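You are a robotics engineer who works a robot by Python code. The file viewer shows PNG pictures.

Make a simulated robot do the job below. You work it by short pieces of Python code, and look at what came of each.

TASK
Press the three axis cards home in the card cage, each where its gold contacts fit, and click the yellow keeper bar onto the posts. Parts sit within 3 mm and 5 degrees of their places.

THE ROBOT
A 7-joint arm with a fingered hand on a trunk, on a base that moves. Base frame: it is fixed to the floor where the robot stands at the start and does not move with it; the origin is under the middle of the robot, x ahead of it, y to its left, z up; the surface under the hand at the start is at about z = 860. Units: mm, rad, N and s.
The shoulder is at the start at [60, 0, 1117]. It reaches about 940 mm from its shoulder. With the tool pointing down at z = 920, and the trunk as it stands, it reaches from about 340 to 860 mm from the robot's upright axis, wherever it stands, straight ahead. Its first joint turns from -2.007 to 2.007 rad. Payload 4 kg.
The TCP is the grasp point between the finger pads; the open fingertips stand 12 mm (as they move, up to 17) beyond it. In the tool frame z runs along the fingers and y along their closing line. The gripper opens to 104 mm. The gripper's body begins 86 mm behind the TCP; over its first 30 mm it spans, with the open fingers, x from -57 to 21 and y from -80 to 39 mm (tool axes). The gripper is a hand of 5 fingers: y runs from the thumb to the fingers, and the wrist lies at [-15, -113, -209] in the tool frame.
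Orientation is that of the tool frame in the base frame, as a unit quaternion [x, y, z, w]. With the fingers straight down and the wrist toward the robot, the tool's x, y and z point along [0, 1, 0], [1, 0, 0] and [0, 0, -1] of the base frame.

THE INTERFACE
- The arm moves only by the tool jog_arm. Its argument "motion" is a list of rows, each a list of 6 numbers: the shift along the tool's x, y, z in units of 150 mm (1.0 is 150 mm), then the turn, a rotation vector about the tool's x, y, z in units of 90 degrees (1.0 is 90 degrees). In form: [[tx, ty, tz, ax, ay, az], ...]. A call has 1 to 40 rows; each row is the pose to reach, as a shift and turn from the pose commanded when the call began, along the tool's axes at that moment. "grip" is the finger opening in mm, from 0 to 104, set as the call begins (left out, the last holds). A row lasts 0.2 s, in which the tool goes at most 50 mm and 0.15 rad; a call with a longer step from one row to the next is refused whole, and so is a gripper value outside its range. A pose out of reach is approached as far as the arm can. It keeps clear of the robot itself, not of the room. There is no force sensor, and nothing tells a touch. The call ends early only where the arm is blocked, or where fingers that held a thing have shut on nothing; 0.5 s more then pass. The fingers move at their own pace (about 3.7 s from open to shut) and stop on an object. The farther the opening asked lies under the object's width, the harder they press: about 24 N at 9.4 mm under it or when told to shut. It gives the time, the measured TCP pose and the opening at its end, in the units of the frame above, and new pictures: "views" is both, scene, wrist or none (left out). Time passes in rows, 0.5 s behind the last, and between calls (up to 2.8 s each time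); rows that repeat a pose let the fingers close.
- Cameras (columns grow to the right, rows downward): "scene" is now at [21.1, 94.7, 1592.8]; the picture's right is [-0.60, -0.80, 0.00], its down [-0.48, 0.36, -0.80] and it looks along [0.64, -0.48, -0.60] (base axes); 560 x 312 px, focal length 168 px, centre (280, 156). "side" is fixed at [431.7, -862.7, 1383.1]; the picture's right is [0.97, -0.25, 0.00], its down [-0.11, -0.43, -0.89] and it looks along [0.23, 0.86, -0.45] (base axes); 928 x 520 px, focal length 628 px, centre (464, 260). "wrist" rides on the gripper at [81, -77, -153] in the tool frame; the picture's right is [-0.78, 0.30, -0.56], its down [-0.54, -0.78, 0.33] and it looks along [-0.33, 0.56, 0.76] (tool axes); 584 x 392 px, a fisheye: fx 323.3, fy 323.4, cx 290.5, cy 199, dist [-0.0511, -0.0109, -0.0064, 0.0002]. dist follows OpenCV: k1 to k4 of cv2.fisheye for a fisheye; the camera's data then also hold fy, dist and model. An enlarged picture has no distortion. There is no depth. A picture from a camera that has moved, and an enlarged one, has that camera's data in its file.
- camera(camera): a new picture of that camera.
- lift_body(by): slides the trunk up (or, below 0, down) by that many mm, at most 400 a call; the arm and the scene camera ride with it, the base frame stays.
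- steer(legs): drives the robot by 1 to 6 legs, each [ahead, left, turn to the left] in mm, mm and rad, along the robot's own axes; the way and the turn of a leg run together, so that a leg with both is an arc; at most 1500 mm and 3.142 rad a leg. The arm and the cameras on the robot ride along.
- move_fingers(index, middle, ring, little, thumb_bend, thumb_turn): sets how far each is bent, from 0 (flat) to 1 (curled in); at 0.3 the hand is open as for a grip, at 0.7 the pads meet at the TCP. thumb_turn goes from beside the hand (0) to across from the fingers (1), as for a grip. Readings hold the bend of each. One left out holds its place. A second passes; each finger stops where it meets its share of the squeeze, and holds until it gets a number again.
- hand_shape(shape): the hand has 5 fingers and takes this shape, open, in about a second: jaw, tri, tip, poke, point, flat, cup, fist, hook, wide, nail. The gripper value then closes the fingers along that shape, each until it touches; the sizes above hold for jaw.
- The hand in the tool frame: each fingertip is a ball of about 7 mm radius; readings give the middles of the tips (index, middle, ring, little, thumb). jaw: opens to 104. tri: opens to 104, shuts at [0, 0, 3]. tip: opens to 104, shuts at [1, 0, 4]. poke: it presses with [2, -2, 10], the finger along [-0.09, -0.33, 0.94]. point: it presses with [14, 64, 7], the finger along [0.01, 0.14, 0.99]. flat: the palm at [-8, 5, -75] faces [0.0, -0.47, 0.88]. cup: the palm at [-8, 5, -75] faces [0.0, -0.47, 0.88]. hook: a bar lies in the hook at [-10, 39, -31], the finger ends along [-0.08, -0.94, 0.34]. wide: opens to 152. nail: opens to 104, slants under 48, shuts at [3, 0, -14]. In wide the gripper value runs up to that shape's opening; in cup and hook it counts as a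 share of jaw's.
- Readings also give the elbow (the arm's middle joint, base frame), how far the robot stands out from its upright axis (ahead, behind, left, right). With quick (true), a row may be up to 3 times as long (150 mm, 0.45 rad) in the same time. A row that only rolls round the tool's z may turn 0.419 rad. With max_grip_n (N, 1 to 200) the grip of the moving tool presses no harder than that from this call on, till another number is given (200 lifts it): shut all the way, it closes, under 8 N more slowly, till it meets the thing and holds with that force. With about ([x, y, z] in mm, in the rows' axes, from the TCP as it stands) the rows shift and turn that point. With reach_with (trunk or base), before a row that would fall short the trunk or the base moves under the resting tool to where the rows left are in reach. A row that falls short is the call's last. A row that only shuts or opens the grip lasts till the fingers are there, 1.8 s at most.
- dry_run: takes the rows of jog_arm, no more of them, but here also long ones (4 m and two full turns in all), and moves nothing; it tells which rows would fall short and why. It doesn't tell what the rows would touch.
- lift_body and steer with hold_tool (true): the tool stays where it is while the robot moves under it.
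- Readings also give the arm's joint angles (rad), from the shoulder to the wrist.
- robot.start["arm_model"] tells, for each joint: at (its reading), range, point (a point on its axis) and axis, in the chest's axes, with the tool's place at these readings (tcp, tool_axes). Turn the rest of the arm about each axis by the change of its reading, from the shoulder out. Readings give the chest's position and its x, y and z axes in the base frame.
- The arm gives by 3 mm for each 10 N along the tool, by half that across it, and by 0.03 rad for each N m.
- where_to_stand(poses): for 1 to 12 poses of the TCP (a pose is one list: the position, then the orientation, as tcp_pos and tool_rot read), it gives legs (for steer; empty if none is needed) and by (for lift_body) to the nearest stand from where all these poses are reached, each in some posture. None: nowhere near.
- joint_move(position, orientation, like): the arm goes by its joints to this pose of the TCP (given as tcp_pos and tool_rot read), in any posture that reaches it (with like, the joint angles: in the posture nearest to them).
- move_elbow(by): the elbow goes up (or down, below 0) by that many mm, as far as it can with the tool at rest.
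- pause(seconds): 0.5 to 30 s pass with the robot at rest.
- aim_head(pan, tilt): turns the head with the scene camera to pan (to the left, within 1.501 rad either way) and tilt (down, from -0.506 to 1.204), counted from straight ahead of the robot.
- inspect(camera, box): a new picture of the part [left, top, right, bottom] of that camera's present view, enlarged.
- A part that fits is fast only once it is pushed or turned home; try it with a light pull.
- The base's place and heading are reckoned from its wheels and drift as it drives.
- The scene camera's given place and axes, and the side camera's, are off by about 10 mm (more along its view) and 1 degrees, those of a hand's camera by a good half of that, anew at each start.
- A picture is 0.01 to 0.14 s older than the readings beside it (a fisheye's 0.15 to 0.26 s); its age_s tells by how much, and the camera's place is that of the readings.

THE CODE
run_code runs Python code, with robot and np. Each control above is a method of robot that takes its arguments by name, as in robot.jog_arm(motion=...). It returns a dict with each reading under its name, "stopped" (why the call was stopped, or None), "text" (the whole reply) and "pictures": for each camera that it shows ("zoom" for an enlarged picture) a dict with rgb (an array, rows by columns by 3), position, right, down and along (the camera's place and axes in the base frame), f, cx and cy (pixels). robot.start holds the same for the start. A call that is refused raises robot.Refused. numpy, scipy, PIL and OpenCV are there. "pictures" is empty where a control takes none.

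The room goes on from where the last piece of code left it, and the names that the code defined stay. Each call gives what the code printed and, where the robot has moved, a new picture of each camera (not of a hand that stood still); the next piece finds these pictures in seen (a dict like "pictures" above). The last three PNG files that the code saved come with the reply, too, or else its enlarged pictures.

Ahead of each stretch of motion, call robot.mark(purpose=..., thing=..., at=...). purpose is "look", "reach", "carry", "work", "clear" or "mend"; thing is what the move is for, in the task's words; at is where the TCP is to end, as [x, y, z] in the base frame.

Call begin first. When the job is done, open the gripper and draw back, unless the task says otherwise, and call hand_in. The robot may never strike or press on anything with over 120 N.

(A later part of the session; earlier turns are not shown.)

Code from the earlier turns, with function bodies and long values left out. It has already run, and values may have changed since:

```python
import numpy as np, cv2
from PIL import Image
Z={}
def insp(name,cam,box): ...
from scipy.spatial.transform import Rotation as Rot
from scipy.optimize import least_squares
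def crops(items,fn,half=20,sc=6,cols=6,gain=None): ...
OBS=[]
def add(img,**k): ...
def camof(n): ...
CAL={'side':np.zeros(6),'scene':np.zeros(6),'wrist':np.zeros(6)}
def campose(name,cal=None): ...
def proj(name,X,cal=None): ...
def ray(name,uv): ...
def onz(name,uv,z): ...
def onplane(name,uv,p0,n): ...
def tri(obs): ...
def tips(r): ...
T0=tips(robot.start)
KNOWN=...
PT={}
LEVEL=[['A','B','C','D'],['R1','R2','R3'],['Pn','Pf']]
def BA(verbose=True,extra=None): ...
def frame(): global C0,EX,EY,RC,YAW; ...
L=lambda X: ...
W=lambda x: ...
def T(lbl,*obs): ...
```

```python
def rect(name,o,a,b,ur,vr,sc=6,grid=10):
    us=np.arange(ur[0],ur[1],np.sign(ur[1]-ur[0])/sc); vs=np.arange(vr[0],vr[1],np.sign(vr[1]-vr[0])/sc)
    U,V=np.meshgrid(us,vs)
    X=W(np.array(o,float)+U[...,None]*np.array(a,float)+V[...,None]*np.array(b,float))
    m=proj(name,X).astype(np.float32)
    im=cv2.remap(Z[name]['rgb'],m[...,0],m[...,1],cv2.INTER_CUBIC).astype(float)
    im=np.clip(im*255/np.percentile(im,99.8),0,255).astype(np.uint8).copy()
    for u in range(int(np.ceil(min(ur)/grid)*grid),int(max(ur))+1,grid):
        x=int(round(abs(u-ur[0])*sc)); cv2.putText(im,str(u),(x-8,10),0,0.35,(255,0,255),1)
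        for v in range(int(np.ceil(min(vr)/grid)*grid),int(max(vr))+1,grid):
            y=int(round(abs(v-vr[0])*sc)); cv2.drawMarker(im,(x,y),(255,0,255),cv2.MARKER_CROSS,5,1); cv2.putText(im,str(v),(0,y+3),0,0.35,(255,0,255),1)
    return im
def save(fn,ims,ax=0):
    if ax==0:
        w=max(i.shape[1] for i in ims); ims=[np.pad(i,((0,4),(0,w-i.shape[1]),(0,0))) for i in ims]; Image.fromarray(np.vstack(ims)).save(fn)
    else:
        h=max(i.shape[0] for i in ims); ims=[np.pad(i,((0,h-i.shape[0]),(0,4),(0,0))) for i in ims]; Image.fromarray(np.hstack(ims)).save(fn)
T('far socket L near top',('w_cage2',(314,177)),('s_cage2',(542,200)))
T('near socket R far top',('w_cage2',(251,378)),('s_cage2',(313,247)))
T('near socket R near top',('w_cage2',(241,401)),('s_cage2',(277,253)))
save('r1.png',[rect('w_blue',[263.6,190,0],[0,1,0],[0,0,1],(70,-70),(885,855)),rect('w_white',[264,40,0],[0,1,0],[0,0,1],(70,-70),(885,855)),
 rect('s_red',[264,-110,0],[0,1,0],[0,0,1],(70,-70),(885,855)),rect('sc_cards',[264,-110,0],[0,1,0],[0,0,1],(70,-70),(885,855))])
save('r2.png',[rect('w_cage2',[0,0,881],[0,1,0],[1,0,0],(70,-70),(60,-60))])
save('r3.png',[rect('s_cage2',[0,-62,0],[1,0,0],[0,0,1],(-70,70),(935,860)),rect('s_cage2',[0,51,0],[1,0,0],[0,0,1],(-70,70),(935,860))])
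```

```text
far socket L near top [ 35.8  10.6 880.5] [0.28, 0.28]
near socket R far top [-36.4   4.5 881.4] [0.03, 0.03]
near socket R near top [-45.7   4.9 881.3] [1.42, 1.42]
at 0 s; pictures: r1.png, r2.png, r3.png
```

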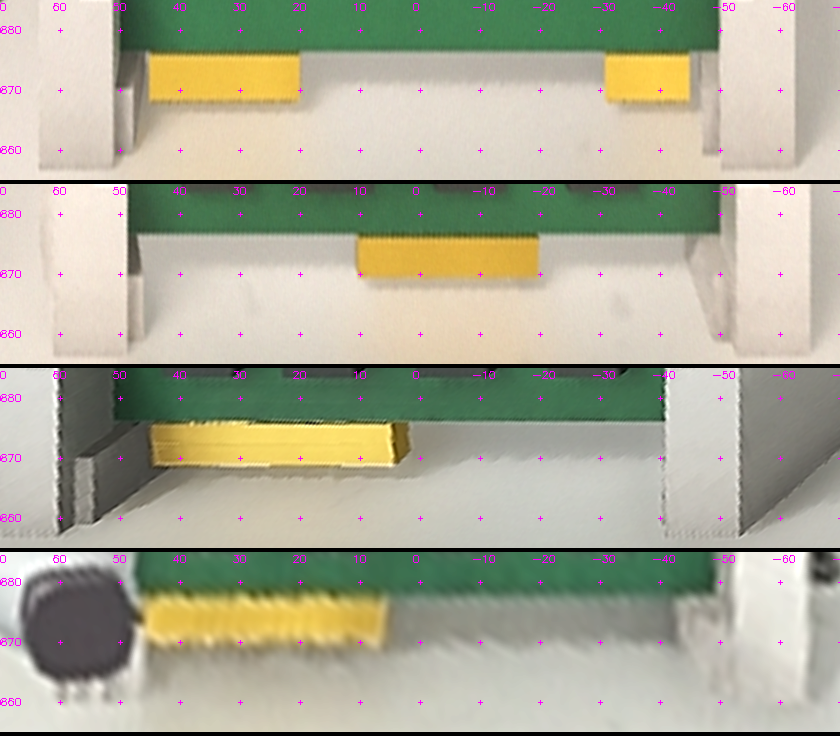

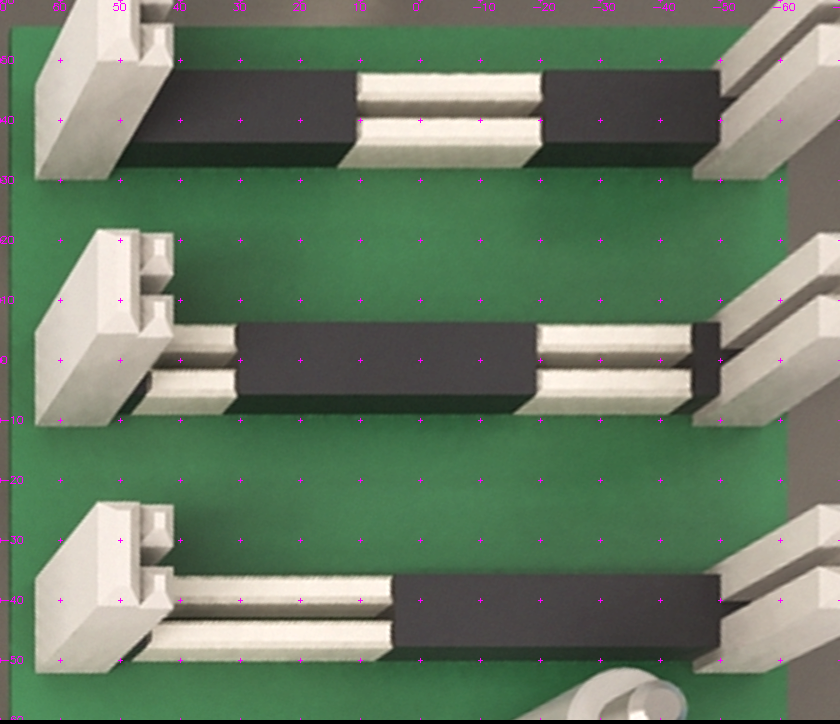

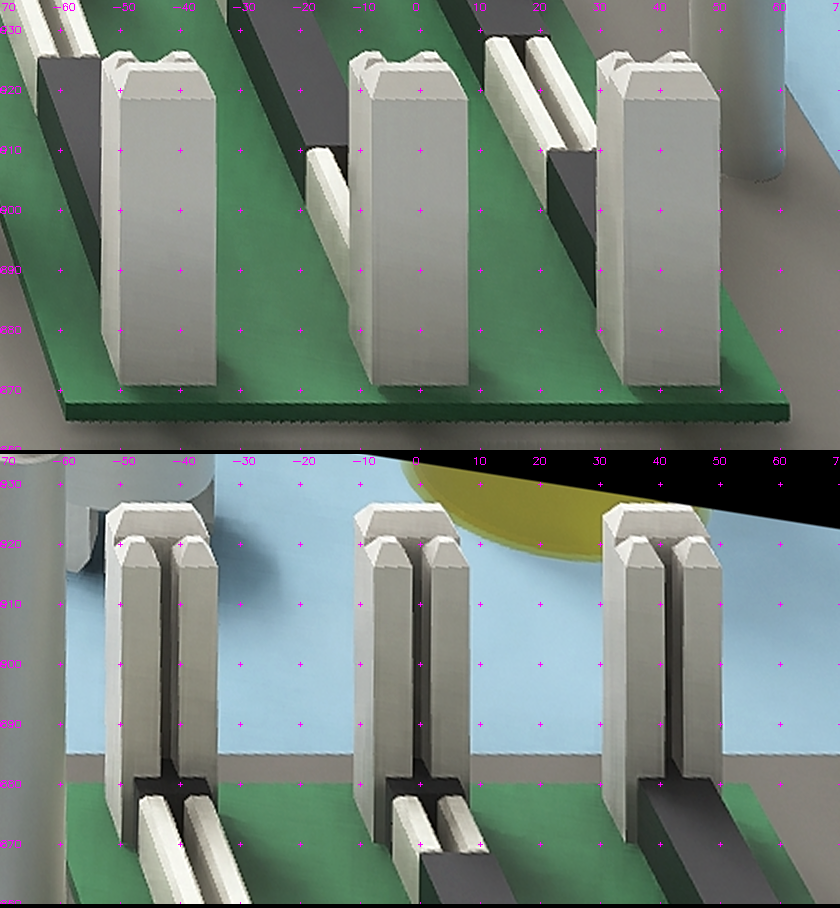

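```python
zb=PT['H1'][2]
H2=onz('s_bar',(615,419.5),zb); print('H2',H2.round(1),np.linalg.norm(H2-PT['H1']), np.degrees(np.arctan2(*(H2-PT['H1'])[[1,0]])))
cs=[onz('s_bar',uv,zb) for uv in[(224,81),(283,57),(677,431),(611,466)]]; print(np.round(cs,1),[np.linalg.norm(cs[i]-cs[i-1]).round(1) for i in range(4)])
hb=[onz('s_bar',uv,zb) for uv in[(359,199),(467,304),(508,286)]]; print(np.round(hb,1),np.linalg.norm(hb[0]-hb[1]),np.linalg.norm(hb[2]-hb[1]))
bd=(H2-PT['H1'])/np.linalg.norm(H2-PT['H1'])
print('handle top',onplane('s_bar',(468,275),hb[1],bd).round(1),onplane('s_bar',(471,261),hb[1]-2*bd,bd).round(1),'bar bottom',onplane('s_bar',(611,490),cs[3],bd).round(1))
print('post shoulder',L(onplane('s_cage',(239,123),W([0,0,0]),EY)).round(1),L(onplane('s_cage',(219,125),W([0,0,0]),EY)).round(1))
X=T('table back left corner',('w_blue',(203,36)),('s_blue',(620,224)))
print(L(onz('w_blue',(583,315),860)),L(onz('w_white',(583,292),860)))
print('panel top', L(onplane('sc_all',(0,20),W([325,0,0]),EX)))
def Rtool(yaw,pitch=0):
    R0=Rot.from_matrix(np.array([[0,1,0],[1,0,0],[0,0,-1.]]).T)
    return Rot.from_euler('z',yaw)*Rot.from_euler('y',pitch)*R0
def pose(p,R): return list(map(float,p))+list(map(float,R.as_quat()))
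for lbl,ps in dict(blue0=[pose(W([268,190,955]),Rtool(YAW)),pose(W([268,190,1070]),Rtool(YAW))],
   white=[pose(W([261,40,955]),Rtool(YAW)),pose(W([42,0,960]),Rtool(YAW))],
   red=[pose(W([261,-110,955]),Rtool(YAW)),pose(W([-42,0,960]),Rtool(YAW))],
   blue180=[pose(W([0,0,955]),Rtool(YAW+np.pi)),pose(W([0,0,1060]),Rtool(YAW+np.pi))],
   bluepick180=[pose(W([268,190,955]),Rtool(YAW+np.pi))],
   bar90=[pose(W([0,0,985]),Rtool(YAW+np.pi/2))],barm90=[pose(W([0,0,985]),Rtool(YAW-np.pi/2))]).items():
    print(lbl,robot.where_to_stand(poses=ps)['text'])
```

```text
H2 [ 663.3 -382.3  868.5] 155.98224962658935 -72.28673435201463
[[ 602.  -226.3  868.5]
 [ 622.4 -219.6  868.5]
 [ 677.1 -389.8  868.5]
 [ 656.4 -396.6  868.5]] [np.float64(178.8), np.float64(21.4), np.float64(178.8), np.float64(21.8)]
[[ 625.3 -286.5  868.5]
 [ 640.8 -333.6  868.5]
 [ 653.9 -329.9  868.5]] 49.63239987690623 13.633710528722569
handle top [ 640.5 -333.7  878.7] [ 642.2 -331.1  880.9] bar bottom [ 657.1 -396.4  859.9]
post shoulder [-77.8  -0.  966.9] [-85.5   0.  967.2]
table back left corner [391.1 292.1 857.3] [0.69, 0.69]
[390.62511613 127.32486784 860.        ] [388.42579086 -66.91995461 860.        ]
panel top [ 325.          274.40650998 1166.06890511]
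blue0 legs: [[225.0, 0.0, 0.0]]
by: 0.0
white legs: [[150.0, 0.0, 0.0]]
by: 0.0
red legs: [[225.0, 0.0, 0.0]]
by: 0.0
blue180 legs: [[150.0, 0.0, 0.0]]
by: 0.0
bluepick180 legs: [[450.0, -150.0, 0.0]]
by: 100.0
bar90 legs: [[75.0, 0.0, 0.0]]
by: 0.0
barm90 legs: []
by: 0.0
at 0 s; pictures: scene, wrist, side
```

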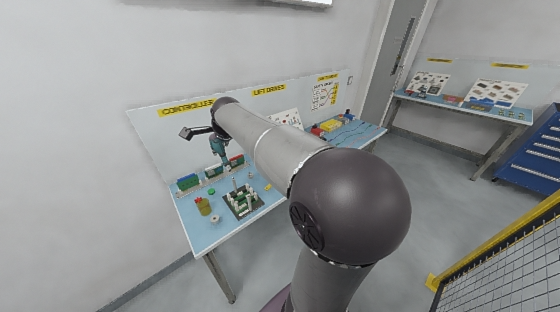

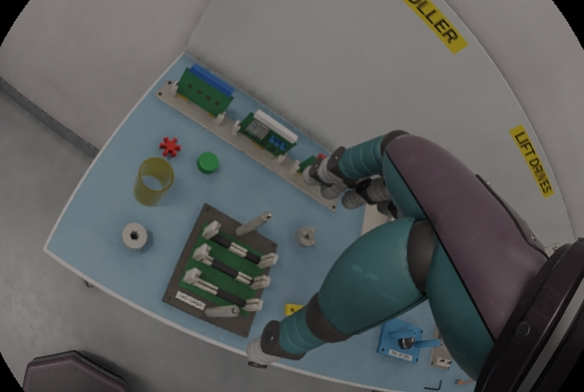

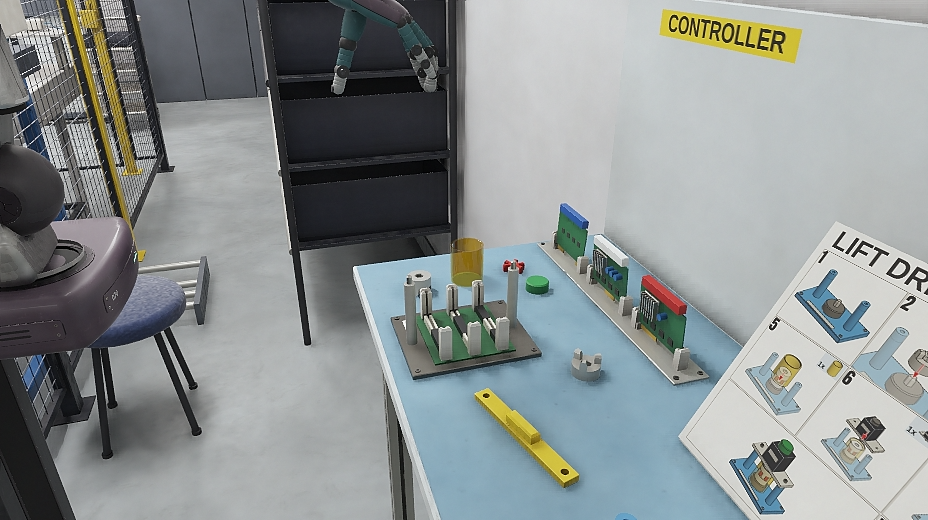

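```python
AM=robot.start['arm_model']; q0=np.array(AM['at']); RNG=np.array(AM['range'])
AP=np.array(AM['point']); AX=np.array(AM['axis']); AX/=np.linalg.norm(AX,axis=1)[:,None]
def rod(a,t):
    K=np.array([[0,-a[2],a[1]],[a[2],0,-a[0]],[-a[1],a[0],0]]); return np.eye(3)+np.sin(t)*K+(1-np.cos(t))*K@K
def FK(q):
    R=np.eye(3);t=np.zeros(3);pts=[]
    for i in range(7):
        pts.append(R@AP[i]+t); Ri=rod(AX[i],q[i]-q0[i]); t=R@(AP[i]-Ri@AP[i])+t; R=R@Ri
    return R@np.array(AM['tcp'])+t, R@np.array(AM['tool_axes']).T, np.array(pts)
def IK(p,R,chest,qi,yawb=0,w=0.02):
    Rb=Rot.from_euler('z',yawb).as_matrix(); pl=(np.array(p)-chest)@Rb; Rl=Rb.T@R.as_matrix()
    mid=RNG.mean(1);half=(RNG[:,1]-RNG[:,0])/2
    def f(q):
        a,b,_=FK(q); return np.concatenate([(a-pl),300*Rot.from_matrix(b@Rl.T).as_rotvec(),w*20*(q-qi),3*((q-mid)/half)**8])
    s=least_squares(f,np.clip(qi,RNG[:,0]+1e-3,RNG[:,1]-1e-3),bounds=(RNG[:,0],RNG[:,1]))
    return s.x,np.linalg.norm(s.fun[:6]),FK(s.x)[2][3]@Rb.T+chest
print('table front edge',L(onz('w_cage',(0,455),860)),onz('w_cage',(0,455),860),onz('w_thumb',(583,480),860))
Z['s_0']=robot.start['pictures']['side'];Z['sc_0']=robot.start['pictures']['scene']
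print('chest front',onplane('s_0',(138,250),[0,0,0],np.array([0,1,0])),onplane('s_0',(120,335),[0,0,0],np.array([0,1,0])))
print('leg foot',onz('sc_0',(232,302),0),'base edge',onz('sc_0',(260,311),250),onz('sc_0',(290,285),250))
np.set_printoptions(suppress=True,linewidth=160)
for ch in ([150,0,1115],[200,0,1115],[150,0,1215],[200,0,1215],[200,-60,1215],[180,-60,1115]):
    ch=np.array(ch,float); print('chest',ch)
    for lbl,p in(('white',[261,40,955]),('red',[261,-110,955]),('near',[-42,0,960]),('blue',[268,190,955])):
        q,e,el=IK(W(p),Rtool(YAW),ch,q0); print(' ',lbl,q.round(2),round(e,1),el.round())
    qb=q
    for sg in(1,-1):
        q=qb; mx=0
        for s in np.linspace(0,1,13):
            q,e,el=IK(W(np.array([268,190,1060])*(1-s)+s*np.array([0,0,1090])),Rtool(YAW+sg*s*np.pi),ch,q); mx=max(mx,e)
        print('  turn',sg,q.round(2),round(mx,1),el.round())
        q,e,el=IK(W([0,0,958]),Rtool(YAW+np.pi),ch,q); print('     down',q.round(2),round(e,1),el.round())
```

```text
table front edge [-127.15932689   94.2660433   860.        ] [490.21705368   3.9170181  860.        ] [ 508.65860194 -357.37081467  860.        ]
chest front [ 187.76939463    0.         1019.30811552] [136.32271109   0.         890.21813311]
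leg foot [529.33149186 173.90267919   0.        ] base edge [310.97087995  46.46094253 250.        ] [ 302.91855578 -179.20711072  250.        ]
chest [ 150.    0. 1115.]
  white [ 0.11  0.85  0.04  1.27  0.16  0.39 -0.27] 0.0 [ 470.  -31. 1347.]
  red [ 0.42  0.96  0.15  1.07  0.25  0.53 -0.59] 0.0 [ 471. -117. 1316.]
  near [ 0.11  0.24 -0.3   2.3   1.56  0.32 -1.89] 0.0 [ 290.  -10. 1455.]
  blue [-0.28  0.87 -0.17  1.24  0.09  0.4   0.09] 0.0 [ 467.   72. 1341.]
  turn 1 [ 0.65  0.76  0.93  1.29 -0.47  2.01 -2.93] 0.2 [ 402. -147. 1368.]
     down [ 0.73  1.06  1.06  1.42 -0.7   1.82 -2.77] 0.1 [ 437. -203. 1288.]
  turn -1 [-0.36  0.72 -0.8   1.29  0.21  1.92  2.64] 0.1 [ 425.   80. 1379.]
     down [-0.46  1.01 -0.98  1.42  0.47  1.69  2.51] 0.0 [ 475.  130. 1301.]
chest [ 200.    0. 1115.]
  white [ 0.16  0.73  0.08  1.49  0.15  0.28 -0.29] 0.0 [ 490.  -37. 1376.]
  red [ 0.51  0.84  0.22  1.31  0.24  0.43 -0.65] 0.0 [ 487. -128. 1348.]
  near [ 0.07  0.13 -0.41  2.44  1.59  0.35 -2.  ] 0.0 [ 305.   -4. 1462.]
  blue [-0.32  0.75 -0.2   1.47  0.1   0.3   0.09] 0.0 [ 486.   75. 1371.]
  turn 1 [ 0.84  0.71  1.1   1.49 -0.47  1.96 -2.86] 0.1 [ 411. -170. 1381.]
     down [ 0.86  1.02  1.15  1.62 -0.71  1.77 -2.69] 0.0 [ 454. -227. 1298.]
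  turn -1 [-0.53  0.66 -1.01  1.49  0.22  1.85  2.56] 0.0 [ 444.  108. 1392.]
     down [-0.57  0.98 -1.1   1.62  0.49  1.62  2.42] 0.0 [ 503.  157. 1310.]
chest [ 150.    0. 1215.]
  white [ 0.15  1.03  0.1   1.27  0.09  0.21 -0.26] 0.0 [ 505.  -46. 1396.]
  red [ 0.46  1.14  0.24  1.07  0.16  0.37 -0.61] 0.0 [ 493. -143. 1362.]
  near [ 0.57  0.59  0.2   2.31 -0.51 -0.37  0.04] 0.0 [ 373. -106. 1506.]
  blue [-0.27  1.05 -0.16  1.24  0.14  0.22  0.06] 0.0 [ 501.   80. 1390.]
  turn 1 [ 0.72  0.98  1.04  1.4  -0.64  1.86 -2.8 ] 0.1 [ 428. -192. 1410.]
     down [ 0.73  1.29  1.07  1.42 -0.9   1.73 -2.7 ] 0.0 [ 460. -225. 1311.]
  turn -1 [-0.45  0.94 -0.97  1.4   0.41  1.74  2.53] 0.0 [ 464.  122. 1422.]
     down [-0.47  1.26 -1.03  1.42  0.69  1.59  2.44] 0.0 [ 506.  152. 1322.]
chest [ 200.    0. 1215.]
  white [ 0.2   0.93  0.14  1.49  0.03  0.09 -0.23] 0.0 [ 534.  -56. 1424.]
  red [ 0.58  1.04  0.34  1.3   0.07  0.25 -0.6 ] 0.0 [ 512. -166. 1392.]
  near [ 0.57  0.54  0.1   2.45 -0.59 -0.49  0.07] 0.0 [ 412.  -98. 1515.]
  blue [-0.31  0.95 -0.17  1.46  0.16  0.1   0.05] 0.0 [ 529.   85. 1420.]
  turn 1 [ 0.86  0.94  1.15  1.6  -0.65  1.81 -2.72] 0.0 [ 444. -216. 1420.]
     down [ 0.84  1.27  1.11  1.62 -0.91  1.67 -2.62] 0.0 [ 481. -250. 1321.]
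  turn -1 [-0.58  0.91 -1.1   1.6   0.43  1.67  2.44] 0.0 [ 490.  150. 1430.]
     down [-0.57  1.24 -1.08  1.62  0.72  1.52  2.34] 0.0 [ 538.  177. 1329.]
chest [ 200.  -60. 1215.]
  white [-0.    0.92  0.02  1.5   0.08  0.07 -0.12] 0.0 [ 537.  -60. 1427.]
  red [ 0.45  0.99  0.29  1.39  0.03  0.17 -0.44] 0.0 [ 523. -188. 1406.]
  near [ 0.25  0.53  0.03  2.51 -0.29 -0.54  0.02] 0.0 [ 430. -104. 1517.]
  blue [-0.49  0.99 -0.29  1.4   0.19  0.16  0.18] 0.0 [ 517.   76. 1408.]
  turn 1 [ 0.74  0.92  1.14  1.62 -0.56  1.76 -2.62] 0.0 [ 466. -248. 1426.]
     down [ 0.72  1.25  1.1   1.64 -0.84  1.62 -2.51] 0.0 [ 509. -280. 1325.]
  turn -1 [-0.72  0.91 -1.12  1.62  0.5   1.72  2.53] 0.0 [ 467.  122. 1429.]
     down [-0.7   1.25 -1.09  1.64  0.78  1.57  2.43] 0.0 [ 512.  154. 1327.]
chest [ 180.  -60. 1115.]
  white [-0.04  0.77 -0.03  1.42  0.13  0.31 -0.14] 0.0 [ 482.  -51. 1367.]
  red [ 0.35  0.84  0.16  1.3   0.2   0.4  -0.5 ] 0.0 [ 483. -151. 1350.]
  near [-0.45  0.15 -0.67  2.44  1.82  0.25 -1.99] 0.0 [ 287.  -38. 1461.]
  blue [-0.45  0.84 -0.27  1.31  0.07  0.38  0.23] 0.0 [ 473.   54. 1349.]
  turn 1 [ 0.63  0.7   0.99  1.43 -0.37  1.94 -2.78] 0.1 [ 421. -194. 1383.]
     down [ 0.68  1.01  1.1   1.56 -0.63  1.74 -2.62] 0.0 [ 469. -249. 1300.]
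  turn -1 [-0.61  0.69 -0.96  1.43  0.29  1.91  2.69] 0.1 [ 421.   65. 1386.]
     down [-0.67  1.   -1.08  1.56  0.56  1.7   2.54] 0.0 [ 471.  122. 1304.]
at 0 s; pictures: none, as the robot has not moved
```

```python
CMD=[np.array(robot.start['tcp_pos'],float),Rot.from_quat(robot.start['tool_rot'])]
def rows_of(poses,base=None):
    p0,R0=base or CMD
    return [list(map(float,np.concatenate([R0.inv().apply(np.array(p)-p0)/150,(R0.inv()*R).as_rotvec()/(np.pi/2)]))) for p,R in poses]
BARC=(PT['H1']+H2)/2; BYAW=np.arctan2(bd[1],bd[0])+np.pi/2
print(BARC,np.degrees(BYAW))
for off in ([130,0,0],[150,0,0],[150,-50,0],[150,0,-50],[150,-50,-50],[180,0,0]):
    off=np.array(off,float); print('==',off)
    r1=[(W([265,190,1060]),Rtool(YAW)),(W([265,190,955]),Rtool(YAW)),(W([265,190,1060]),Rtool(YAW))]
    for sg in(-1,1):
        r=r1+[(W(np.array([265,190,1060])*(1-s)+s*np.array([0,0,1090])),Rtool(YAW+sg*s*(np.pi-0.06))) for s in np.linspace(0,1,9)[1:]]+[(W([0,0,950]),Rtool(YAW+sg*(np.pi-0.06)))]
        print(sg,robot.dry_run(motion=rows_of([(p-off,R) for p,R in r]))['text'])
    r=[(W(p),Rtool(YAW)) for p in([265,40,1060],[265,40,955],[265,40,1090],[42,0,1090],[42,0,950],[42,0,1050],[265,-110,1050],[265,-110,955],[265,-110,1090],[-42,0,1090],[-42,0,950],[-42,0,1050])]
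    r+=[(BARC+[0,0,100],Rtool(BYAW)),(BARC+[0,0,10],Rtool(BYAW)),(BARC+[0,0,160],Rtool(BYAW)),(W([0,0,1030]),Rtool(YAW+np.pi/2)),(W([0,0,980]),Rtool(YAW+np.pi/2))]
    print(robot.dry_run(motion=rows_of([(p-off,R) for p,R in r]))['text'])
```

```text
[ 639.60274625 -308.01628125  868.47835302] 17.71326564798536
== [130.   0.   0.]
-1 every row is in reach
fingertips at the last pose, as now bent (base frame): [[435.0, -96.0, 948.0], [433.0, -79.0, 947.0], [431.0, -63.0, 951.0], [431.0, -47.0, 970.0], [551.0, -78.0, 949.0]]
1 every row is in reach
fingertips at the last pose, as now bent (base frame): [[434.0, -89.0, 948.0], [433.0, -72.0, 947.0], [434.0, -55.0, 951.0], [436.0, -40.0, 970.0], [551.0, -85.0, 949.0]]
every row is in reach
fingertips at the last pose, as now bent (base frame): [[483.0, -26.0, 978.0], [500.0, -25.0, 977.0], [517.0, -24.0, 981.0], [532.0, -25.0, 1000.0], [495.0, -143.0, 979.0]]
== [150.   0.   0.]
-1 every row is in reach
fingertips at the last pose, as now bent (base frame): [[415.0, -96.0, 948.0], [413.0, -79.0, 947.0], [411.0, -63.0, 951.0], [411.0, -47.0, 970.0], [531.0, -78.0, 949.0]]
1 every row is in reach
fingertips at the last pose, as now bent (base frame): [[414.0, -89.0, 948.0], [413.0, -72.0, 947.0], [414.0, -55.0, 951.0], [416.0, -40.0, 970.0], [531.0, -85.0, 949.0]]
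every row is in reach
fingertips at the last pose, as now bent (base frame): [[463.0, -26.0, 978.0], [480.0, -25.0, 977.0], [497.0, -24.0, 981.0], [512.0, -25.0, 1000.0], [475.0, -143.0, 979.0]]
== [150. -50.   0.]
-1 every row is in reach
fingertips at the last pose, as now bent (base frame): [[415.0, -46.0, 948.0], [413.0, -29.0, 947.0], [411.0, -13.0, 951.0], [411.0, 3.0, 970.0], [531.0, -28.0, 949.0]]
1 every row is in reach
fingertips at the last pose, as now bent (base frame): [[414.0, -39.0, 948.0], [413.0, -22.0, 947.0], [414.0, -5.0, 951.0], [416.0, 10.0, 970.0], [531.0, -35.0, 949.0]]
every row is in reach
fingertips at the last pose, as now bent (base frame): [[463.0, 24.0, 978.0], [480.0, 25.0, 977.0], [497.0, 26.0, 981.0], [512.0, 25.0, 1000.0], [475.0, -93.0, 979.0]]
== [150.   0. -50.]
-1 every row is in reach
fingertips at the last pose, as now bent (base frame): [[415.0, -96.0, 998.0], [412.0, -79.0, 997.0], [411.0, -63.0, 1001.0], [411.0, -47.0, 1020.0], [531.0, -78.0, 999.0]]
1 would fall short: row 10, 11 (row 10: joint 6 at its end (1 is at the shoulder); short by 18.0 mm and 0.157 rad; another posture of the arm reaches the last pose; with reach_with the robot looks for a place from which the rows are in reach)
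fingertips at the last pose, as now bent (base frame): [[414.0, -89.0, 998.0], [413.0, -72.0, 997.0], [414.0, -55.0, 1001.0], [416.0, -40.0, 1020.0], [531.0, -85.0, 999.0]]
every row is in reach
fingertips at the last pose, as now bent (base frame): [[463.0, -26.0, 1028.0], [480.0, -25.0, 1027.0], [497.0, -24.0, 1031.0], [512.0, -25.0, 1050.0], [475.0, -143.0, 1029.0]]
== [150. -50. -50.]
-1 every row is in reach
fingertips at the last pose, as now bent (base frame): [[415.0, -46.0, 998.0], [412.0, -29.0, 997.0], [411.0, -13.0, 1001.0], [411.0, 3.0, 1020.0], [531.0, -28.0, 999.0]]
1 would fall short: row 11 (row 11: joint 6 at its end (1 is at the shoulder); short by 39.0 mm and 0.384 rad; another posture of the arm reaches the last pose; with reach_with the robot looks for a place from which the rows are in reach)
fingertips at the last pose, as now bent (base frame): [[414.0, -39.0, 998.0], [413.0, -22.0, 997.0], [414.0, -5.0, 1001.0], [416.0, 10.0, 1020.0], [531.0, -35.0, 999.0]]
every row is in reach
fingertips at the last pose, as now bent (base frame): [[463.0, 24.0, 1028.0], [480.0, 25.0, 1027.0], [497.0, 26.0, 1031.0], [512.0, 25.0, 1050.0], [475.0, -93.0, 1029.0]]
== [180.   0.   0.]
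-1 every row is in reach
fingertips at the last pose, as now bent (base frame): [[385.0, -96.0, 948.0], [383.0, -79.0, 947.0], [381.0, -63.0, 951.0], [381.0, -47.0, 970.0], [501.0, -78.0, 949.0]]
1 every row is in reach
fingertips at the last pose, as now bent (base frame): [[384.0, -89.0, 948.0], [383.0, -72.0, 947.0], [384.0, -55.0, 951.0], [386.0, -40.0, 970.0], [501.0, -85.0, 949.0]]
every row is in reach
fingertips at the last pose, as now bent (base frame): [[433.0, -26.0, 978.0], [450.0, -25.0, 977.0], [467.0, -24.0, 981.0], [482.0, -25.0, 1000.0], [445.0, -143.0, 979.0]]
at 0 s; pictures: scene, wrist, side
```

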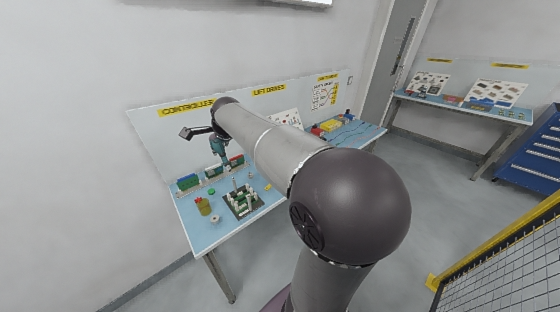

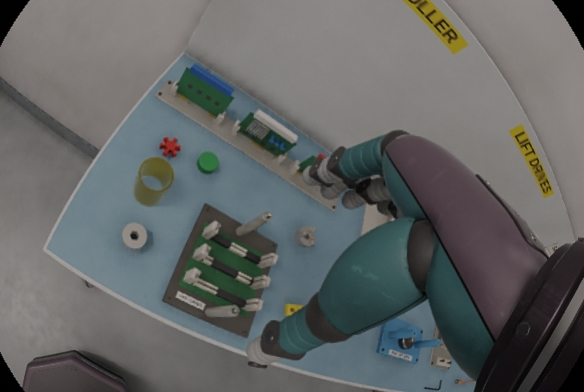

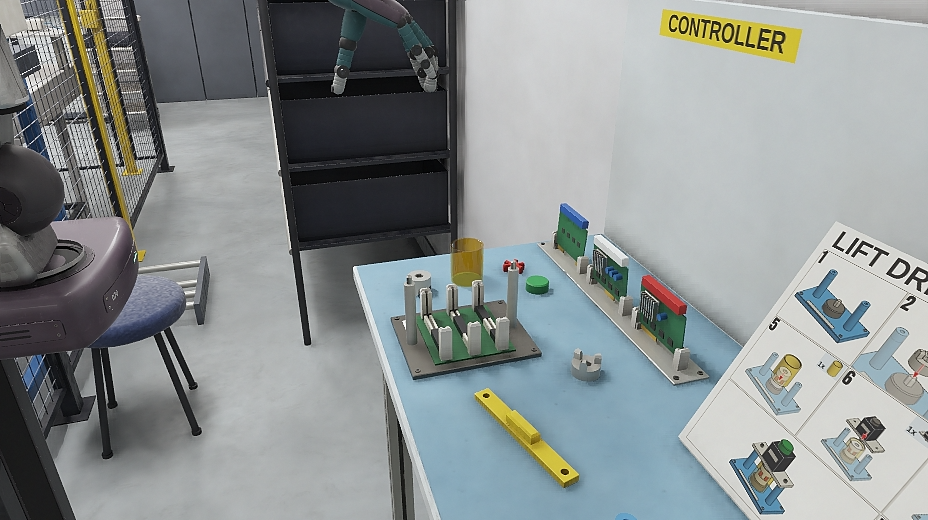

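```python
def brief(r):
    print({k:r[k] for k in('stopped','t','tcp_pos','tool_rot','grip_width','bend','fingertips','joint angles','elbow','robot x, y, heading','chest position') if k in r})
robot.mark(purpose='reach',thing='blue axis card',at=[683,-10,1226])
r=robot.steer(legs=[[150,0,0]]); brief(r); R1=r
```

```text
{'stopped': None, 't': 1.8, 'tcp_pos': [688.5, -7.9, 1225.8], 'tool_rot': [0.706, 0.708, -0.002, -0.001], 'grip_width': 103.8, 'bend': [0.3, 0.3, 0.3, 0.3, 0.3, 0.97], 'fingertips': [[6.5, 57.5, 2.7], [-10.0, 59.4, 4.3], [-27.8, 58.9, 0.1], [-43.7, 57.1, -18.9], [0.0, -58.9, 2.6]], 'joint angles': [-0.086, 0.035, -0.161, 1.623, 0.065, 0.841, -0.099], 'elbow': [221.6, 0.8, 1466.1], 'robot x, y, heading': [152.5, 1.1, -0.0], 'chest position': [153.7, 1.2, 1116.4]}
at 2 s; pictures: scene, wrist, side
```

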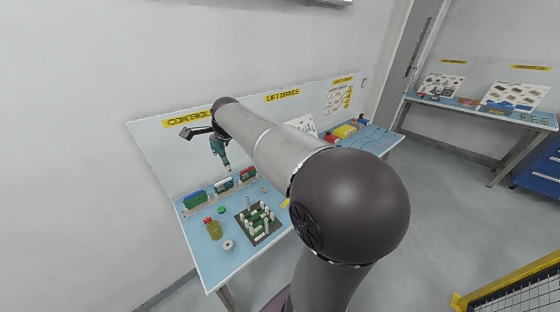

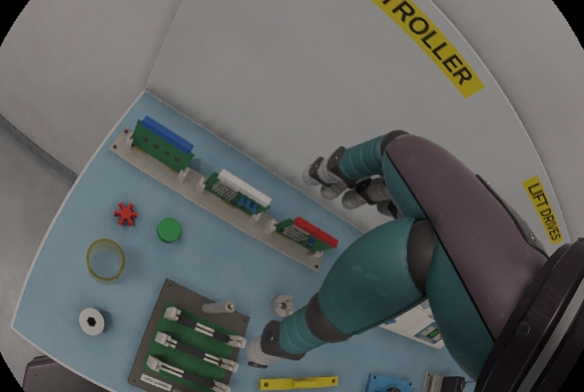

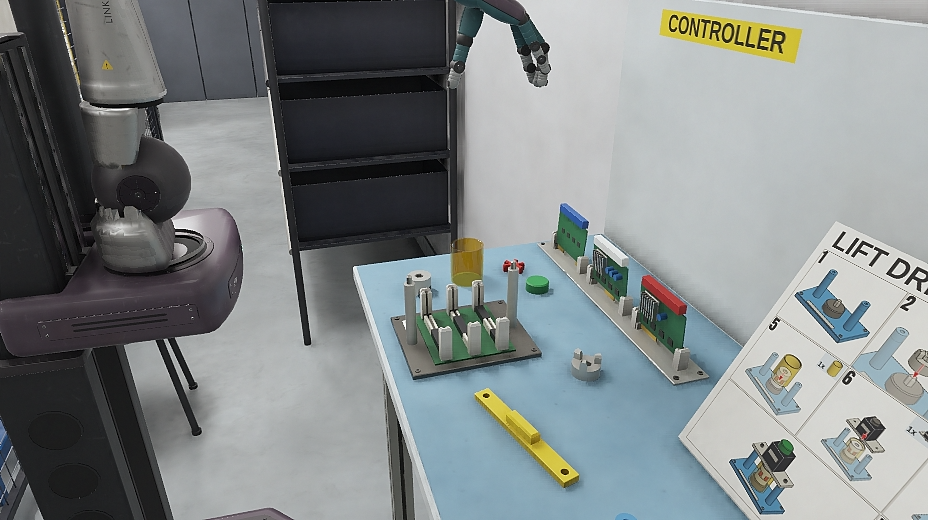

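```python
def insp(name,cam,box):
    r=robot.inspect(camera=cam,box=[int(round(b)) for b in box])
    p=r['pictures']['zoom']; Z[name]=p
    Image.fromarray(p['rgb']).save(name+'.png')
    return p
def rel(p,r):
    R=Rot.from_quat(r['tool_rot']); return R.inv().apply(p['position']-np.array(r['tcp_pos'])).round(2),R.inv().apply(p['along']).round(4),R.inv().apply(p['right']).round(4)
print(rel(robot.start['pictures']['wrist'],robot.start),rel(seen['wrist'],R1))
rr=robot.camera(camera='wrist'); print(rr.keys(), rr['text'])
insp('s_hand1','side',[430,5,570,105])
insp('w_rackL1','wrist',[105,105,205,190])
insp('w_rackR1','wrist',[262,200,347,280])
insp('w_bar1','wrist',[250,340,350,392])
insp('w_cage1','wrist',[122,270,255,392])
def pred(name,keys):
    h,w=Z[name]['rgb'].shape[:2]; out=[]
    for k in keys:
        uv=proj(name,PT[k])
        if 0<uv[0]<w and 0<uv[1]<h: out.append((name,tuple(uv),k))
    return out
PT['H2']=H2
it=sum([pred(n,list(PT)) for n in('w_rackL1','w_rackR1','w_bar1','w_cage1')],[])
T1=tips(R1)
crops(it,'c1.png',cols=4)
crops([('s_hand1',tuple(proj('s_hand1',T1[i])),str(i)) for i in(4,3,2)]+[('s_hand',tuple(proj('s_hand',T0[i])),str(i)) for i in(4,3,2)],'c2.png',half=50,sc=3,cols=3)
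Image.fromarray(Z['w_bar1']['rgb']).save('w_bar1.png')
```

```text
(array([  82.8 ,  -76.64, -153.98]), array([-0.3339,  0.5582,  0.7596]), array([-0.7758,  0.295 , -0.5577])) (array([  81.1 ,  -77.92, -153.58]), array([-0.3338,  0.5567,  0.7607]), array([-0.7767,  0.2949, -0.5566]))
dict_keys(['stopped', 'text', 'taken', 'pictures']) taken
at 2 s; pictures: c1.png, c2.png, w_bar1.png
```

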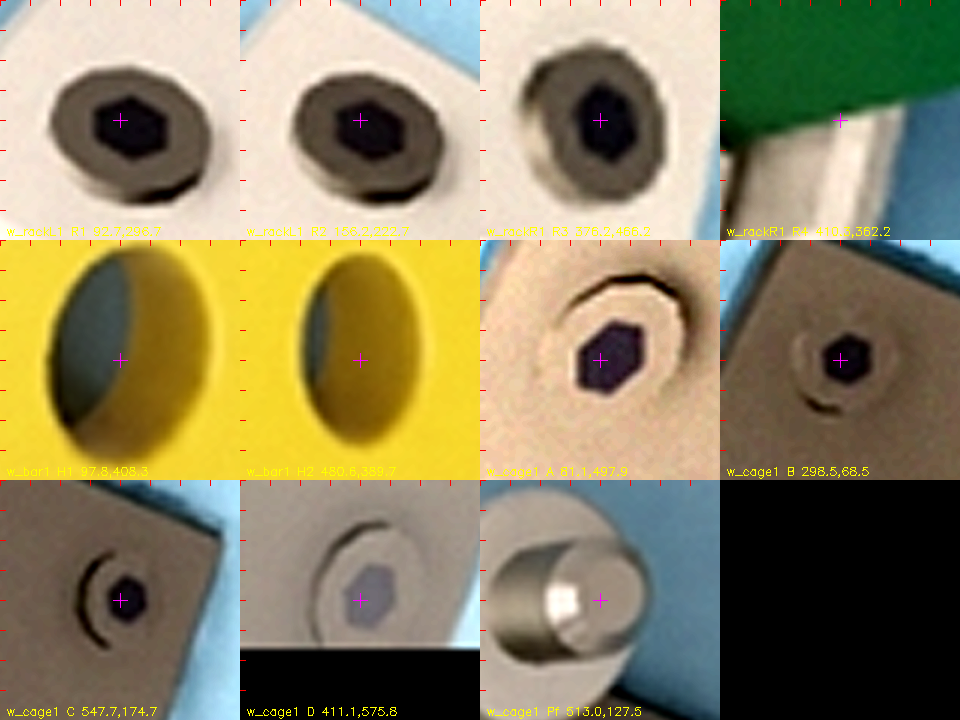

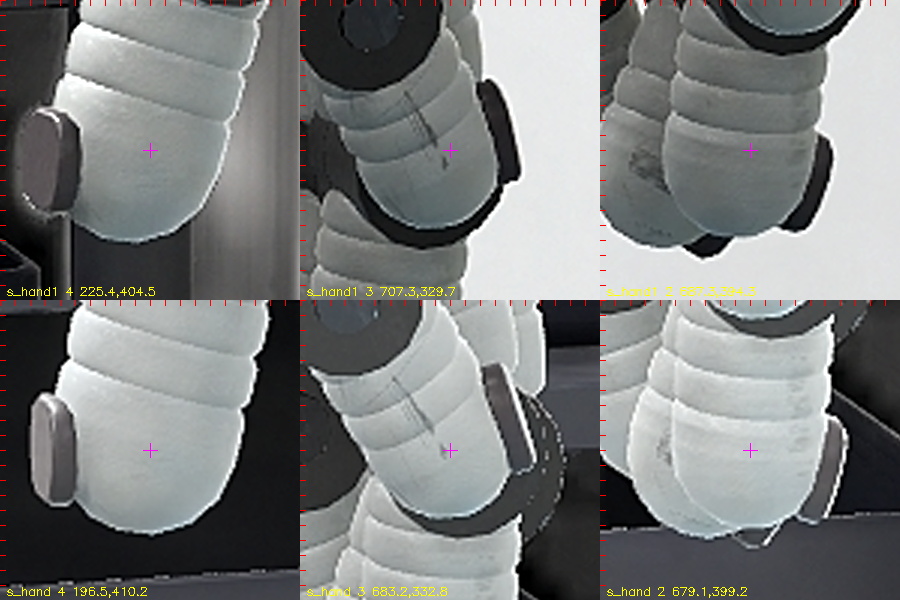

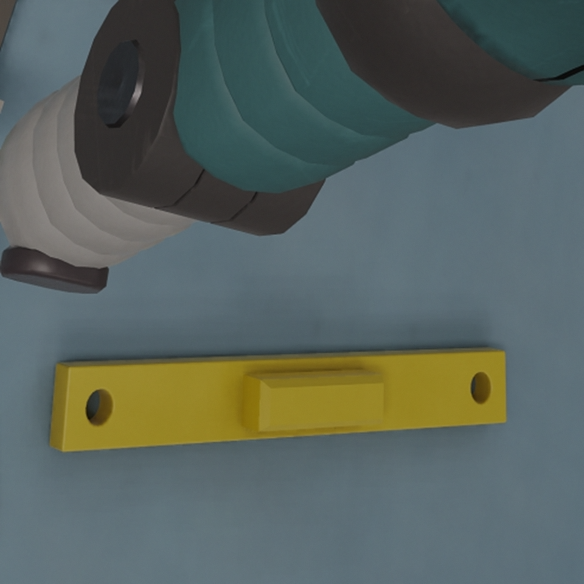

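```python
def dark_center(name,uv,rad):
    im=Z[name]['rgb'].astype(float).mean(2); u,v=uv
    for _ in range(6):
        yy,xx=np.mgrid[:im.shape[0],:im.shape[1]]; m=(xx-u)**2+(yy-v)**2<rad**2
        lo,hi=np.percentile(im[m],5),np.percentile(im[m],75); w=(im<(lo+hi)/2)&m
        u,v=xx[w].mean(),yy[w].mean()
    return (round(u,1),round(v,1))
d={(n,k):uv for n,uv,k in it}
def adj(n,k,x,y,sc=6): u,v=d[(n,k)]; add(n,**{k:(u+x/sc,v+y/sc)})
adj('w_rackL1','R1',11,8);adj('w_rackL1','R2',10,10);adj('w_rackR1','R3',6,2);adj('w_bar1','H1',10,-4);adj('w_bar1','H2',1,-11)
adj('w_cage1','A',10,-1);adj('w_cage1','B',7,0);adj('w_cage1','C',7,0);adj('w_cage1','D',9,-3);adj('w_cage1','Pf',11,-9)
add('s_bar',H2=(615,419.5))
LEVEL.append(['H1','H2'])
OBS[:]=[o for o in OBS if o[2]!='R4']
for i,(x,y) in zip((4,3,2),((-15,2),(-24,9),(-11,8))): KNOWN.append(('s_hand1',tuple(proj('s_hand1',T1[i])+np.array([x,y])/3),T1[i],1.2))
BA(); frame()
RELS=[]
def logrel(p,r):
    R=Rot.from_quat(r['tool_rot']); Rc=Rot.from_matrix(np.array([p['right'],p['down'],p['along']]).T)
    RELS.append((R.inv().apply(p['position']-np.array(r['tcp_pos'])),(R.inv()*Rc).as_quat()))
logrel(robot.start['pictures']['wrist'],robot.start);logrel(seen['wrist'],R1)
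def toolpose(p):
    t=np.mean([a for a,b in RELS]+[[81,-77,-153]]*4,0); Rr=Rot.from_quat([b for a,b in RELS]).mean()
    Rc=Rot.from_matrix(np.array([p['right'],p['down'],p['along']]).T); R=Rc*Rr.inv()
    return p['position']-R.apply(t),R
CMD[:]=toolpose(seen['wrist']); print(CMD[0],CMD[1].as_quat())
from scipy.spatial.transform import Slerp
from scipy.ndimage import gaussian_filter1d
def path(wps,v=42,w=0.125,blend=0,ramp=2.0):
    ps=[np.array(CMD[0])]+[np.array(p,float) for p,R in wps]; Rs=[CMD[1]]+[R for p,R in wps]
    vs=v if np.ndim(v) else [v]*len(wps)
    ts=np.concatenate([[0],np.cumsum([max(np.linalg.norm(ps[i+1]-ps[i])/vs[i],(Rs[i].inv()*Rs[i+1]).magnitude()/w,1e-3) for i in range(len(wps))])])
    Tt=ts[-1]; sl=Slerp(ts,Rot.concatenate(Rs)); P=np.array(ps)
    n=int(np.ceil(Tt+ramp-1e-6)); k=Tt/(n-ramp) if n>ramp else 1e9
    out=[]
    for i in range(1,n+1):
        s=np.clip((i-np.linspace(0,ramp,21))*k,0,Tt)
        out.append((np.array([np.interp(s,ts,P[:,j]).mean() for j in range(3)]),sl(s).mean()))
    out[-1]=(ps[-1],Rs[-1]); return out
def ang(R,yaw): return np.degrees(RC.T@(R*Rtool(yaw).inv()).as_rotvec()).round(2)
def go(poses,hold=0,**k):
    global LAST,TP
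    poses=list(poses)+[poses[-1]]*hold
    r=robot.jog_arm(motion=rows_of(poses),views='wrist',**k); LAST=r
    logrel(r['pictures']['wrist'],r); TP=toolpose(r['pictures']['wrist'])
    if r['stopped']: print('STOPPED',r['text']); CMD[:]=TP
    else: CMD[:]=poses[-1]
    print('rows',len(poses),'t',r['t'],'cmd',L(CMD[0]).round(2),'cam',L(TP[0]).round(2),'read',L(r['tcp_pos']).round(1),'rot err',np.degrees(RC.T@(TP[1]*CMD[1].inv()).as_rotvec()).round(2),'grip',r['grip_width'])
    print('  tips',r['fingertips'],'q',r['joint angles'],'chest',r['chest position'])
    return r
robot.mark(purpose='reach',thing='blue axis card',at=W([266,190,956]).tolist())
r=robot.hand_shape(shape='tri'); brief(r)
r=go(path([(W([266,190,1040]),Rtool(YAW)),(W([266,190,990]),Rtool(YAW))],v=[42,30]),grip=36)
```

```text
cost 10.671113979224446 135
side [-6.  -5.3 -0.7] [ 0.32 -0.4  -0.12]
scene [-16.    3.8  -4.6] [0.85 0.17 0.33]
wrist [-3.1  3.9  4.4] [-0.04 -0.03 -0.1 ]
A [532.8 -17.9 869.2] [0.6 0.8 0.6] [0.15, 0.13, 0.27, 0.03]
B [704.8 -10.  869.2] [0.6 0.8 0.7] [0.05, 0.12, 0.42, 0.05]
C [ 711.3 -151.9  869.2] [0.6 0.8 0.7] [0.15, 0.15, 0.11]
D [ 539.3 -159.8  869.2] [0.6 0.8 0.6] [0.04, 0.11, 0.04, 0.03]
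H1 [ 615.6 -234.9  867.8] [0.7 0.9 0.7] [0.05, 0.19, 0.04, 0.03]
H2 [ 662.9 -383.7  867.8] [0.8 1.1 0.8] [0.08, 0.06]
Pf [700.1 -81.3 978.1] [0.6 0.7 0.6] [0.14, 0.27, 0.14, 0.4]
Pn [544.1 -88.3 978.2] [0.6 0.8 0.6] [0.13, 0.1, 0.17]
R1 [855.7 192.3 866.3] [0.8 1.  0.9] [0.04, 0.09, 0.16, 0.16]
R2 [893.7 194.  866.3] [0.9 1.  0.9] [0.16, 0.13, 0.19]
R3 [ 876.6 -259.7  866.3] [0.8 1.  0.9] [0.07, 0.19, 0.27, 0.14]
[('s_hand', [0.1, 0.2]), ('s_hand', [-0.5, 0.1]), ('s_hand', [-0.1, -0.6]), ('w_thumb', [0.6, -0.5]), ('w_fing', [-0.3, 0.7]), ('w_fing', [-0.7, -0.8]), ('w_fing', [-0.1, 0.8]), ('sc_cards', [0.6, 0.7]), ('s_hand1', [0.7, -0.0]), ('s_hand1', [1.1, -0.6]), ('s_hand1', [-0.0, -0.6])]
C0 [622.05 -84.89   0.  ] yaw 2.62
[ 687.51946471   -8.08447451 1226.03406673] [-0.70630171 -0.70790648  0.0020738   0.00142063]
{'stopped': None, 't': 2.7, 'tcp_pos': [688.2, -7.9, 1226.2], 'tool_rot': [0.706, 0.708, -0.001, 0.0], 'grip_width': 102.4, 'bend': [0.31, 0.3, 0.93, 0.92, 0.3, 0.97], 'fingertips': [[7.7, 57.6, 3.2], [-9.2, 59.2, 4.1], [-25.4, -7.1, -53.3], [-37.7, -8.1, -55.7], [0.0, -58.9, 2.6]], 'joint angles': [-0.086, 0.035, -0.161, 1.623, 0.065, 0.841, -0.098], 'elbow': [221.6, 0.8, 1466.1], 'robot x, y, heading': [152.7, 1.1, -0.0], 'chest position': [153.7, 1.2, 1116.4]}
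rows 11 t 6.0 cmd [266. 190. 990.] cam [266.72 188.7  990.33] read [266.2 189.  990.5] rot err [ 0.09  0.08 -0.11] grip 35.8
  tips [[7.7, 25.1, 3.8], [-9.1, 25.1, 4.0], [-25.5, -6.7, -54.9], [-35.4, -8.1, -61.0], [-0.4, -26.3, 3.0]] q [-0.241, 0.794, -0.119, 1.262, 0.003, 0.445, 0.141] chest [155.9, 1.6, 1117.6]
at 6 s; pictures: scene, wrist, side
```

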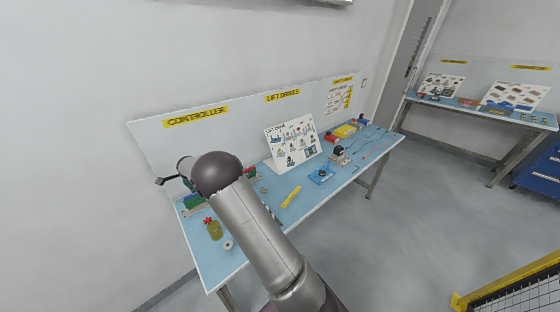

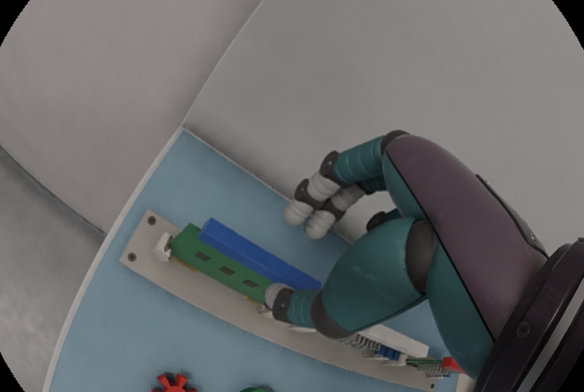

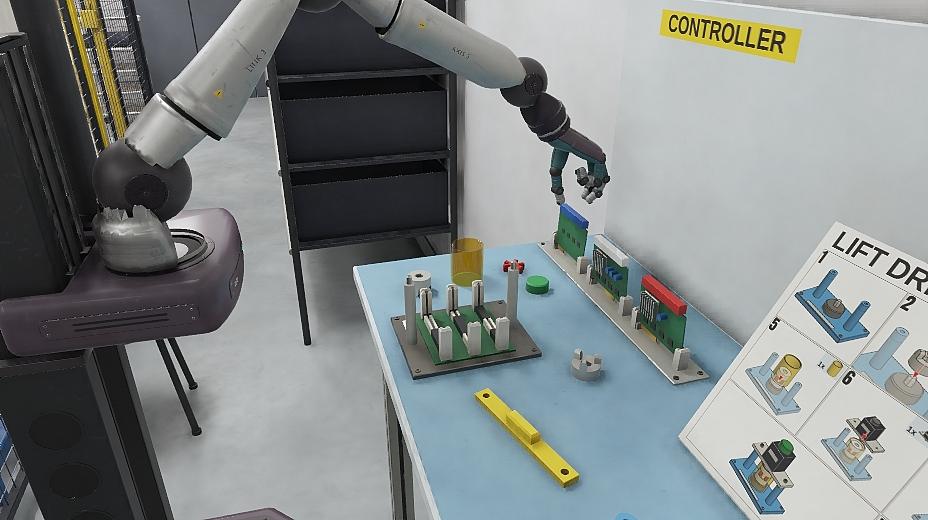

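```python
R2_=LAST;T2=TP[0]+TP[1].apply(np.array(LAST['fingertips']))
insp('w_b2','wrist',[112,190,232,300]); insp('w_f2','wrist',[270,175,350,250]); insp('s_b2','side',[520,150,640,270])
it=pred('w_b2',['R1','R2']); d={(n,k):uv for n,uv,k in it}
crops(it+[('w_f2',tuple(proj('w_f2',T2[i])),str(i)) for i in(0,1)]+[('s_b2',tuple(proj('s_b2',T2[i])),str(i)) for i in(4,1)],'c1.png',half=75,sc=2,cols=3)
Image.fromarray(Z['w_b2']['rgb']).save('w_b2.png');Image.fromarray(Z['s_b2']['rgb']).save('s_b2.png')
```

```text
at 6 s; pictures: c1.png, w_b2.png, s_b2.png
```

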